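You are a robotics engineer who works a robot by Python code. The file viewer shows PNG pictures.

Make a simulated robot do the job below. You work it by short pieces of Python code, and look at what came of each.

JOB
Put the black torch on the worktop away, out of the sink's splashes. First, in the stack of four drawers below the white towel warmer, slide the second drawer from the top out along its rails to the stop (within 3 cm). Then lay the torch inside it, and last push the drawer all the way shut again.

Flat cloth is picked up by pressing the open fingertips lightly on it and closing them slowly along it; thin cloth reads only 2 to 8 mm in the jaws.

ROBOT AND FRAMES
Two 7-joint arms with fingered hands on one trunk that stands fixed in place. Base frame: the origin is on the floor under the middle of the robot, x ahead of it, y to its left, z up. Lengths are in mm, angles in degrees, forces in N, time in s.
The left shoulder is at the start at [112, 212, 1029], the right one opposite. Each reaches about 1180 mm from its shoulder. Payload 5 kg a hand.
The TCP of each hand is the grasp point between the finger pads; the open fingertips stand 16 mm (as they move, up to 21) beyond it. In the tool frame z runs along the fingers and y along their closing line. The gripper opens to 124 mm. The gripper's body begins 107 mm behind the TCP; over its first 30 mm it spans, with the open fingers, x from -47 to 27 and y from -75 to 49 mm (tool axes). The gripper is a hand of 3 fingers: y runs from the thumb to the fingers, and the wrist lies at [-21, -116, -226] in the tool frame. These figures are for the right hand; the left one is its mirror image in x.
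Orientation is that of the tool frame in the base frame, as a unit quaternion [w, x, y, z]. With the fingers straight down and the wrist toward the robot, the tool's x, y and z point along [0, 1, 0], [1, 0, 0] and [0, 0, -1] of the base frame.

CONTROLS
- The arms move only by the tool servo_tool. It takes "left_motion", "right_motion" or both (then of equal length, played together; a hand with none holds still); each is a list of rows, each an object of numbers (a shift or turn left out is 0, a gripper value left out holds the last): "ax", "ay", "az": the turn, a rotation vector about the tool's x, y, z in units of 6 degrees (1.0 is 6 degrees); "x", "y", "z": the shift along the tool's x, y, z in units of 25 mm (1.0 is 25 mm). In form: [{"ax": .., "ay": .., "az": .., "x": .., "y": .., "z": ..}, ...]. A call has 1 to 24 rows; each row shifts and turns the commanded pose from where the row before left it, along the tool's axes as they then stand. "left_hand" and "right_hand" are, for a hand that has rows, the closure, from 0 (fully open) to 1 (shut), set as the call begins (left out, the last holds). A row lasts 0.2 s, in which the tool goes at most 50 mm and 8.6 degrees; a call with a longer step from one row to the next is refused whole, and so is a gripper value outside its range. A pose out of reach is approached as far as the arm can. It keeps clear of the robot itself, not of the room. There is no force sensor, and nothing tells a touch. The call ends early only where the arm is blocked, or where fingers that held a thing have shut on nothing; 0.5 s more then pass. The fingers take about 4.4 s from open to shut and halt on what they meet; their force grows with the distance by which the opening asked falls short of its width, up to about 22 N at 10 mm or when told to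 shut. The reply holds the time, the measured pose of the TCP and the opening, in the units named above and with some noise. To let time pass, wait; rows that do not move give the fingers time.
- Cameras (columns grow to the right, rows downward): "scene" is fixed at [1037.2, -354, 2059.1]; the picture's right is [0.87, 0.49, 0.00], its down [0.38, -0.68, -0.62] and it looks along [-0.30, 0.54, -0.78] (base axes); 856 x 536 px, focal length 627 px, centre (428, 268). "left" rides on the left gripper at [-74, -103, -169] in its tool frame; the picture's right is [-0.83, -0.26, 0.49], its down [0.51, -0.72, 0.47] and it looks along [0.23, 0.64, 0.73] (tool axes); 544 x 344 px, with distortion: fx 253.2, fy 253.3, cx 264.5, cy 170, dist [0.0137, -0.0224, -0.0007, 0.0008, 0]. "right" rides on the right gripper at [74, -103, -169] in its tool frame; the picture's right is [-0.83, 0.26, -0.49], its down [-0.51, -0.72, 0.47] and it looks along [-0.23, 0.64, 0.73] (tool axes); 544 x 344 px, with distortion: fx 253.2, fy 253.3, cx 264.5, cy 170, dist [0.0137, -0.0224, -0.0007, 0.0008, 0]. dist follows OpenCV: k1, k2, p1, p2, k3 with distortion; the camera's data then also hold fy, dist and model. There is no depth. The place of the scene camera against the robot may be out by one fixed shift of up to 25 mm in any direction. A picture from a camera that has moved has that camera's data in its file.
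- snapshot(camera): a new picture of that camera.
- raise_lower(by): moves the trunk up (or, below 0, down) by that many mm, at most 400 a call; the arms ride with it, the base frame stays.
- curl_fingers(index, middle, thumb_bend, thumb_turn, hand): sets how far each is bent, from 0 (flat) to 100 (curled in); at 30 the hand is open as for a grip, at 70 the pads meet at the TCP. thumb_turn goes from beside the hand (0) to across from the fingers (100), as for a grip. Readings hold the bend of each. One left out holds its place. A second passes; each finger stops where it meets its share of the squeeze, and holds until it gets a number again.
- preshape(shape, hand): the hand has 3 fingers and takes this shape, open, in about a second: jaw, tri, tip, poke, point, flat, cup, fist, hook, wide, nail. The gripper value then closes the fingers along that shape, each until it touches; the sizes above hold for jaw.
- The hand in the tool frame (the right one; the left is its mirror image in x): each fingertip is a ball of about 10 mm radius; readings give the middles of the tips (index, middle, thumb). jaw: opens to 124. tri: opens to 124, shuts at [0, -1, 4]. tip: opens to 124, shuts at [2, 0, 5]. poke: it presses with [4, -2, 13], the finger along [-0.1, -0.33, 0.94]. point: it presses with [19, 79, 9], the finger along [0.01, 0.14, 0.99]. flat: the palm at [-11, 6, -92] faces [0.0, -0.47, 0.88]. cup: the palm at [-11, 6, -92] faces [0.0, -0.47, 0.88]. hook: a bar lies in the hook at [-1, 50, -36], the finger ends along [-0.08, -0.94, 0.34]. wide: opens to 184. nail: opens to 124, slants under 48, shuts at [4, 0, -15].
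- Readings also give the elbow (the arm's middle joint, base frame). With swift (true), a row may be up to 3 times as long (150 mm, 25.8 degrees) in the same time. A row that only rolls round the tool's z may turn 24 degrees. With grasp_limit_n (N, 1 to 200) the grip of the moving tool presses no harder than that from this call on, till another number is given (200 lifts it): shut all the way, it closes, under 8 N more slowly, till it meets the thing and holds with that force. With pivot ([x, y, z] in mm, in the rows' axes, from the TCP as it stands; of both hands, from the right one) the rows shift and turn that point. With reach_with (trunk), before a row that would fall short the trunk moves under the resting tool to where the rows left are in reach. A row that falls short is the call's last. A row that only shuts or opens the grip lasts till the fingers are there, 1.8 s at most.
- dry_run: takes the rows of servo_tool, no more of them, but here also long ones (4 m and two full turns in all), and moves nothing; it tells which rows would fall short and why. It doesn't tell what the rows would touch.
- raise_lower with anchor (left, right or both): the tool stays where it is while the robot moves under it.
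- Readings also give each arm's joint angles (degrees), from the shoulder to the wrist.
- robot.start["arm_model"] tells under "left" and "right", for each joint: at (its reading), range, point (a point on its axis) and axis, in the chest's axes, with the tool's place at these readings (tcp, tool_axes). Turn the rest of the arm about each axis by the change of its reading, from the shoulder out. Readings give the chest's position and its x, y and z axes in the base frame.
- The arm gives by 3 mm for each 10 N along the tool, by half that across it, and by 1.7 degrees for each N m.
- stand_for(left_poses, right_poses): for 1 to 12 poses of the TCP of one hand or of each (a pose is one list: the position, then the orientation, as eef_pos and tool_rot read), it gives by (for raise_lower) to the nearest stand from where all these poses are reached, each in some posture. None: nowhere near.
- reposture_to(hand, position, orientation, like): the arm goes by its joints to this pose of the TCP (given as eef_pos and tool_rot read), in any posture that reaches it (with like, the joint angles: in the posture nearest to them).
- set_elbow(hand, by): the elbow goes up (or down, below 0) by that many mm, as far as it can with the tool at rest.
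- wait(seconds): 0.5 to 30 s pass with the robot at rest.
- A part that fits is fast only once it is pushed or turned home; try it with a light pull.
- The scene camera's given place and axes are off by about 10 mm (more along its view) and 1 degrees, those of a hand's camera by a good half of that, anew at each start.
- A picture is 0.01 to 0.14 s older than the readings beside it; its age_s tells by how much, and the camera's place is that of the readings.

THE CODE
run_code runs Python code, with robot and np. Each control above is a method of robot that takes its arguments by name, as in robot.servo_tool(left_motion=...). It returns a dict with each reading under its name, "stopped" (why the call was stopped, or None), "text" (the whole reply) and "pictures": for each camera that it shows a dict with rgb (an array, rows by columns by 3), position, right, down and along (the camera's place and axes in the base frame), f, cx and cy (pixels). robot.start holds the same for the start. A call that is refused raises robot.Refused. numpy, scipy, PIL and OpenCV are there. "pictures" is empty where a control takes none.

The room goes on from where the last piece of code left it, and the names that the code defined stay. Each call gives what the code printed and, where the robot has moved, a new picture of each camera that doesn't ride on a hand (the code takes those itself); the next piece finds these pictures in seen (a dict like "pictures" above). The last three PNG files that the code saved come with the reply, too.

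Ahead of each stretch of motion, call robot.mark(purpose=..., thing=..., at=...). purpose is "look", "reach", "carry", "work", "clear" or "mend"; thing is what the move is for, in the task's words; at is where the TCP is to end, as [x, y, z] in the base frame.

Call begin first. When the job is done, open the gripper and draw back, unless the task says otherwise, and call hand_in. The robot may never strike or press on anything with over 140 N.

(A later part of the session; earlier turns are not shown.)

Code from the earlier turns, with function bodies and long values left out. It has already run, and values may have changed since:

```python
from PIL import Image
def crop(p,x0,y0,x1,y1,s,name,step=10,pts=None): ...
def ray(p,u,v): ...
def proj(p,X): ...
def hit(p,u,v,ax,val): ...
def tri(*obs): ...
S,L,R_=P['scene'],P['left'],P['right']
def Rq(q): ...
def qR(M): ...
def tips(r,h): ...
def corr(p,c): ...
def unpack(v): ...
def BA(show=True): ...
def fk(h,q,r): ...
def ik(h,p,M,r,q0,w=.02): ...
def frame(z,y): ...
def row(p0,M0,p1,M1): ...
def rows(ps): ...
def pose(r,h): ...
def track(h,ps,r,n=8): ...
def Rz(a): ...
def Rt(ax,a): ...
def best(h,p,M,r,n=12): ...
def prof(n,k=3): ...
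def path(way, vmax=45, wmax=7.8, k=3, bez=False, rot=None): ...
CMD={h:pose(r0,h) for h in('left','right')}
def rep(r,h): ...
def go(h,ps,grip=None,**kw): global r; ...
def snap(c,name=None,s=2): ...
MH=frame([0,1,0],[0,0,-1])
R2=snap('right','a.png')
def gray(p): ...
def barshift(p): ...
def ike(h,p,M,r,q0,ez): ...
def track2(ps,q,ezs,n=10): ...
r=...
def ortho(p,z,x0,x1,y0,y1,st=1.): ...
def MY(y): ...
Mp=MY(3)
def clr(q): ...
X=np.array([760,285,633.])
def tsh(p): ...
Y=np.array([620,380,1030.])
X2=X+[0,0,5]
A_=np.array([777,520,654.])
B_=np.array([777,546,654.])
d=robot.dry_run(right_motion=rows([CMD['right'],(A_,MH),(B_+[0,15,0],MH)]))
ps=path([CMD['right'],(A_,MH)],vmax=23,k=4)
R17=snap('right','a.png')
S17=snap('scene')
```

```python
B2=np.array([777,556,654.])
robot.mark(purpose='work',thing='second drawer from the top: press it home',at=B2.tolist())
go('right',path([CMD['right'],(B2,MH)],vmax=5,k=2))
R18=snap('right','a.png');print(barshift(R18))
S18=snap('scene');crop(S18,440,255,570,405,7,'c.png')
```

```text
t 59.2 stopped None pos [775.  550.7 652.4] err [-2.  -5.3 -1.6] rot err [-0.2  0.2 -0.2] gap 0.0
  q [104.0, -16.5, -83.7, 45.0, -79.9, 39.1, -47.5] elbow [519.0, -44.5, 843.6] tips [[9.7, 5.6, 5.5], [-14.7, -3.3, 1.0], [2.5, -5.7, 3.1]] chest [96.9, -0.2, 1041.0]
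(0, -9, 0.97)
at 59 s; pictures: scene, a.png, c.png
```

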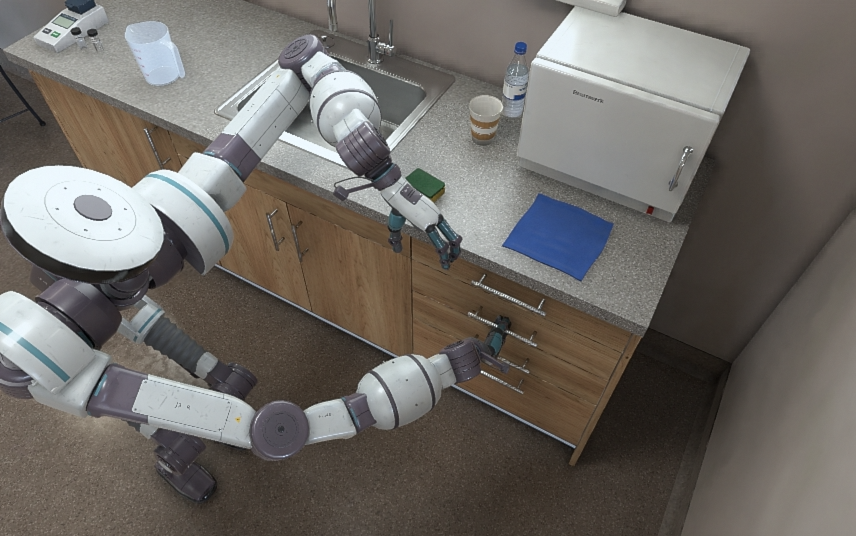

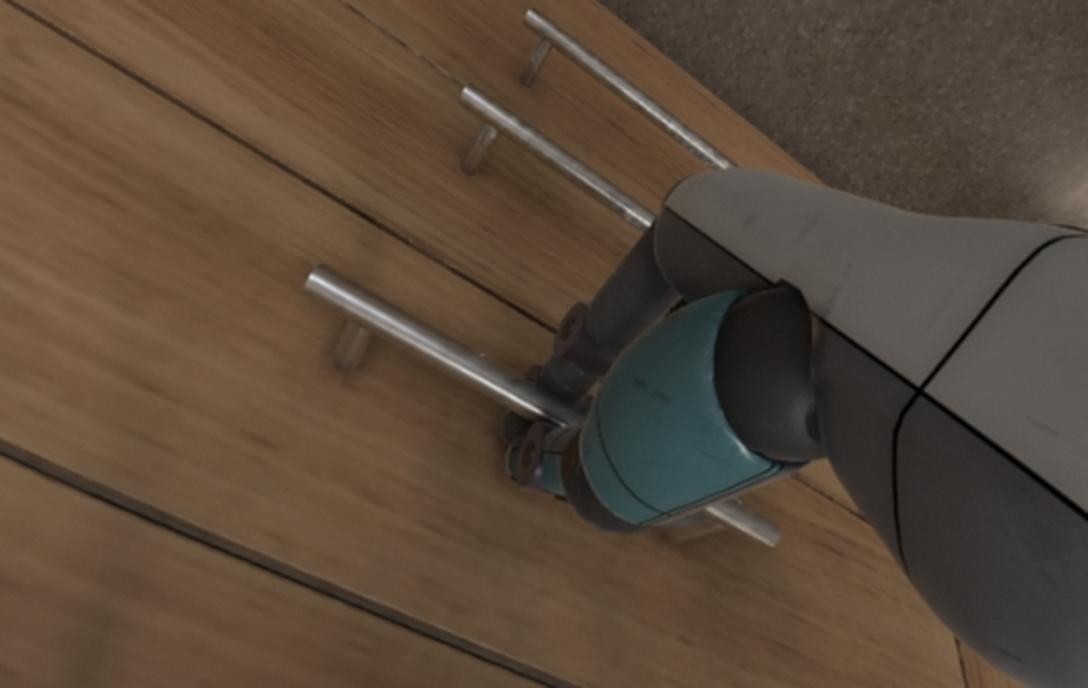

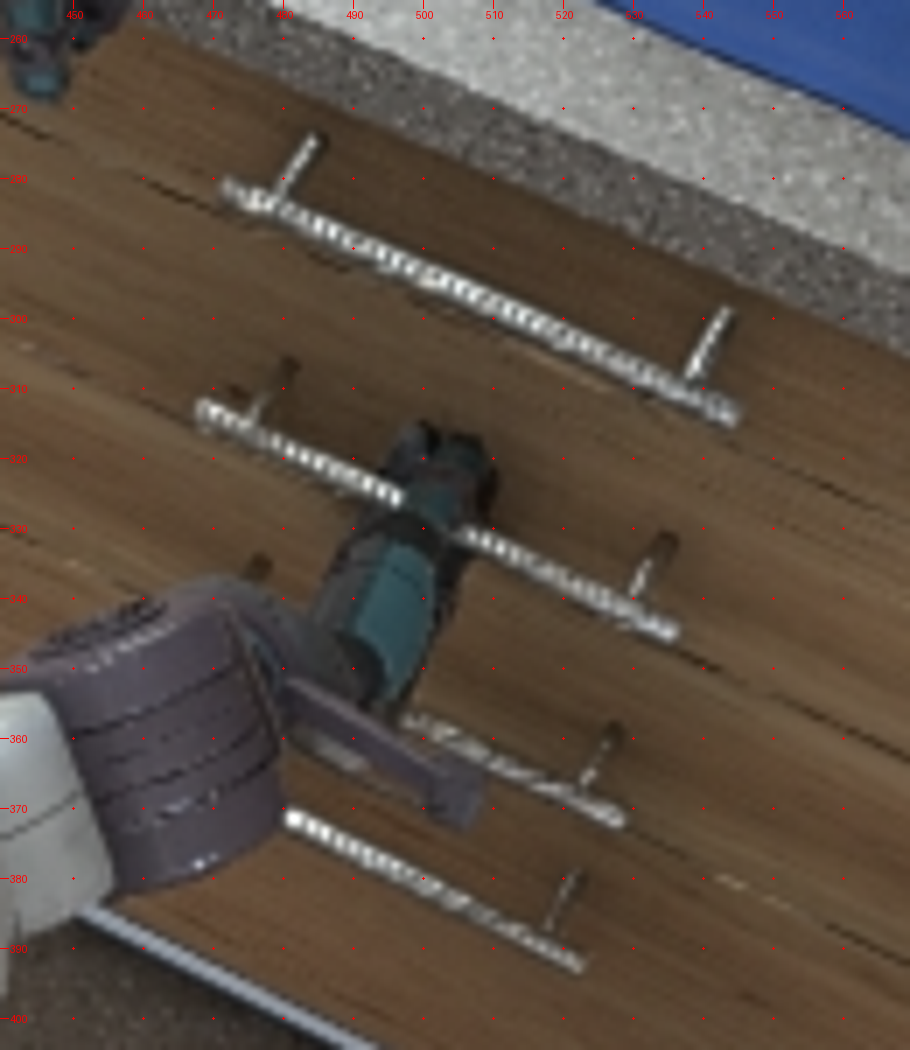

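```python
F=np.array([760,380,670.])
robot.mark(purpose='clear',thing='handle of the second drawer from the top',at=F.tolist())
go('right',[CMD['right']]+[(np.array([777,y,654.]),MH) for y in(552,550,549,548,547,547,547,547,547,547)],.45)
if r['right_finger_gap']>45:
    go('right',path([CMD['right'],(np.array([777,460,654.]),MH),(F,MH)],bez=True,vmax=26,k=3),0.0)
S19=snap('scene');crop(S19,440,255,570,405,7,'c.png');R19=snap('right','a.png')
Image.fromarray(np.vstack([S['rgb'][20:300,380:760],S19['rgb'][20:300,380:760]])).resize((760,1120),Image.LANCZOS).save('b.png')
```

```text
t 61.6 stopped None pos [774.9 547.3 652.7] err [-2.1  0.3 -1.3] rot err [-0.2  0.2  0. ] gap 68.2
  q [104.0, -15.4, -83.9, 46.6, -80.2, 38.9, -47.0] elbow [520.3, -52.0, 843.9] tips [[9.0, 43.9, 4.5], [-16.2, 42.7, 5.3], [-0.1, -46.5, 2.4]] chest [97.3, 0.4, 1040.9]
t 64.1 stopped None pos [759.1 379.5 669.6] err [-0.9 -0.5 -0.4] rot err [-0.2  0.2  0. ] gap 123.1
  q [105.9, 8.2, -87.3, 77.3, -84.3, 36.6, -35.5] elbow [554.1, -245.9, 842.3] tips [[8.8, 69.8, 4.8], [-15.6, 72.4, 5.1], [0.2, -71.2, 1.5]] chest [97.4, 0.4, 1040.5]
at 64 s; pictures: scene, c.png, a.png, b.png
```

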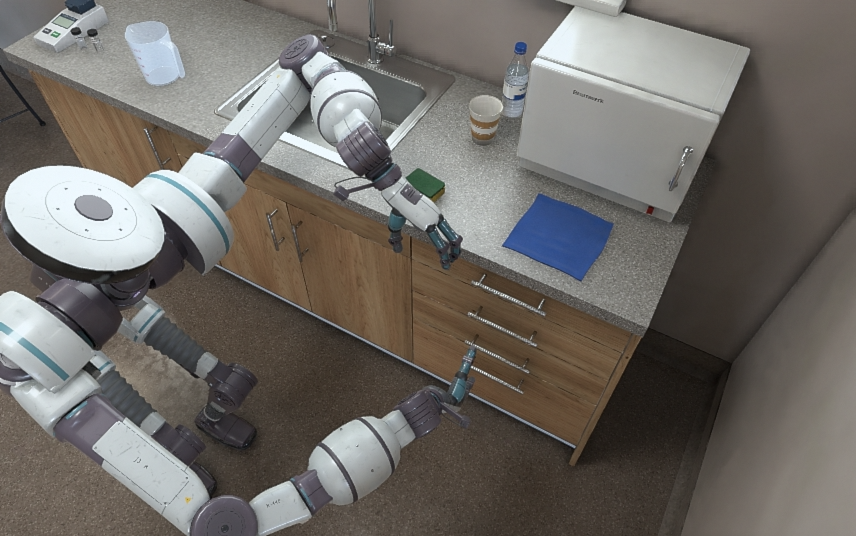

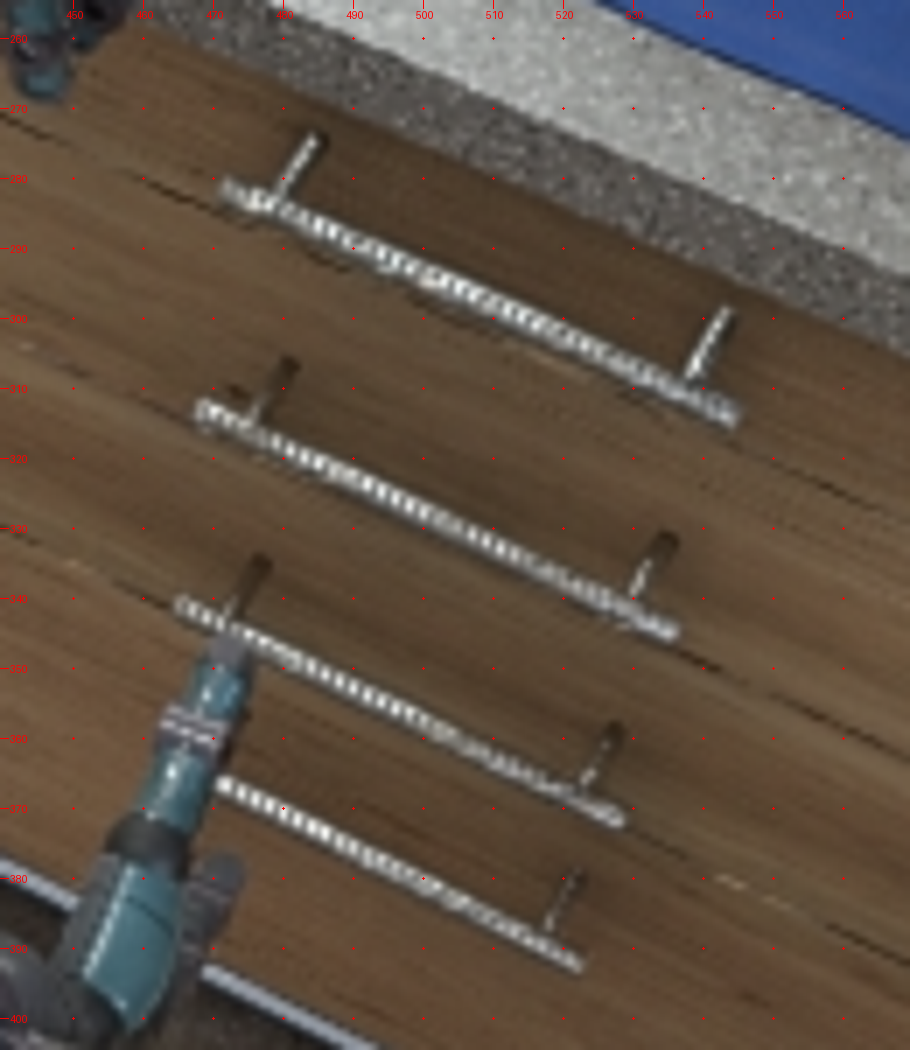

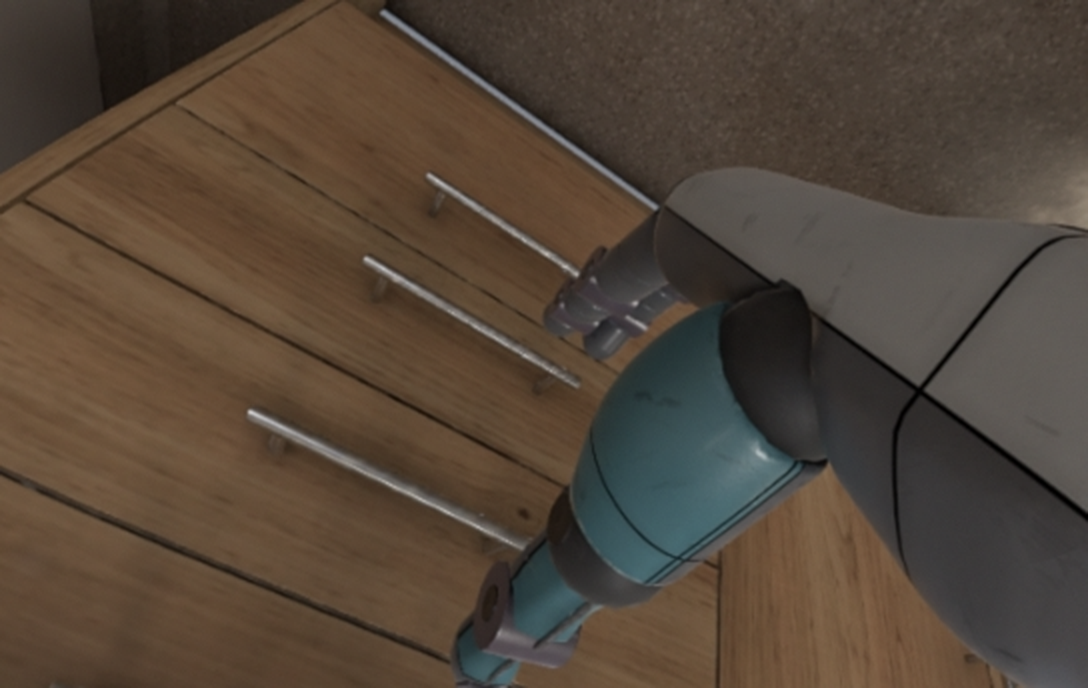

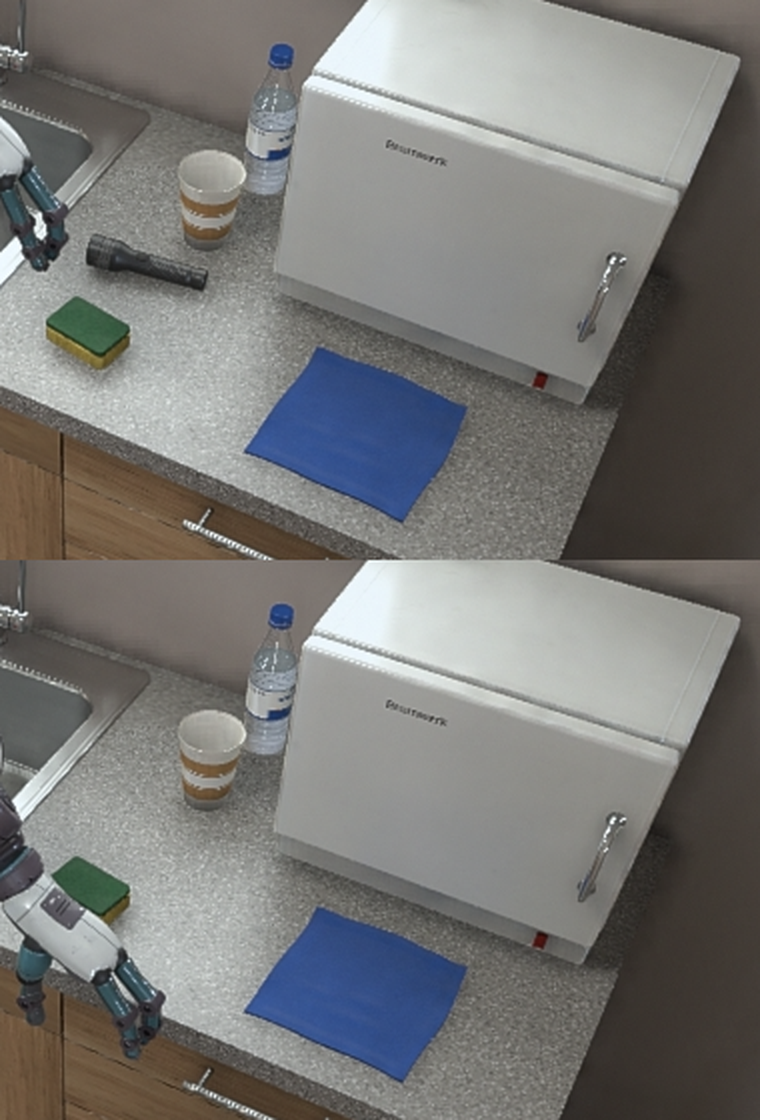

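Request:
hand_in()

```text
Handed in.
```

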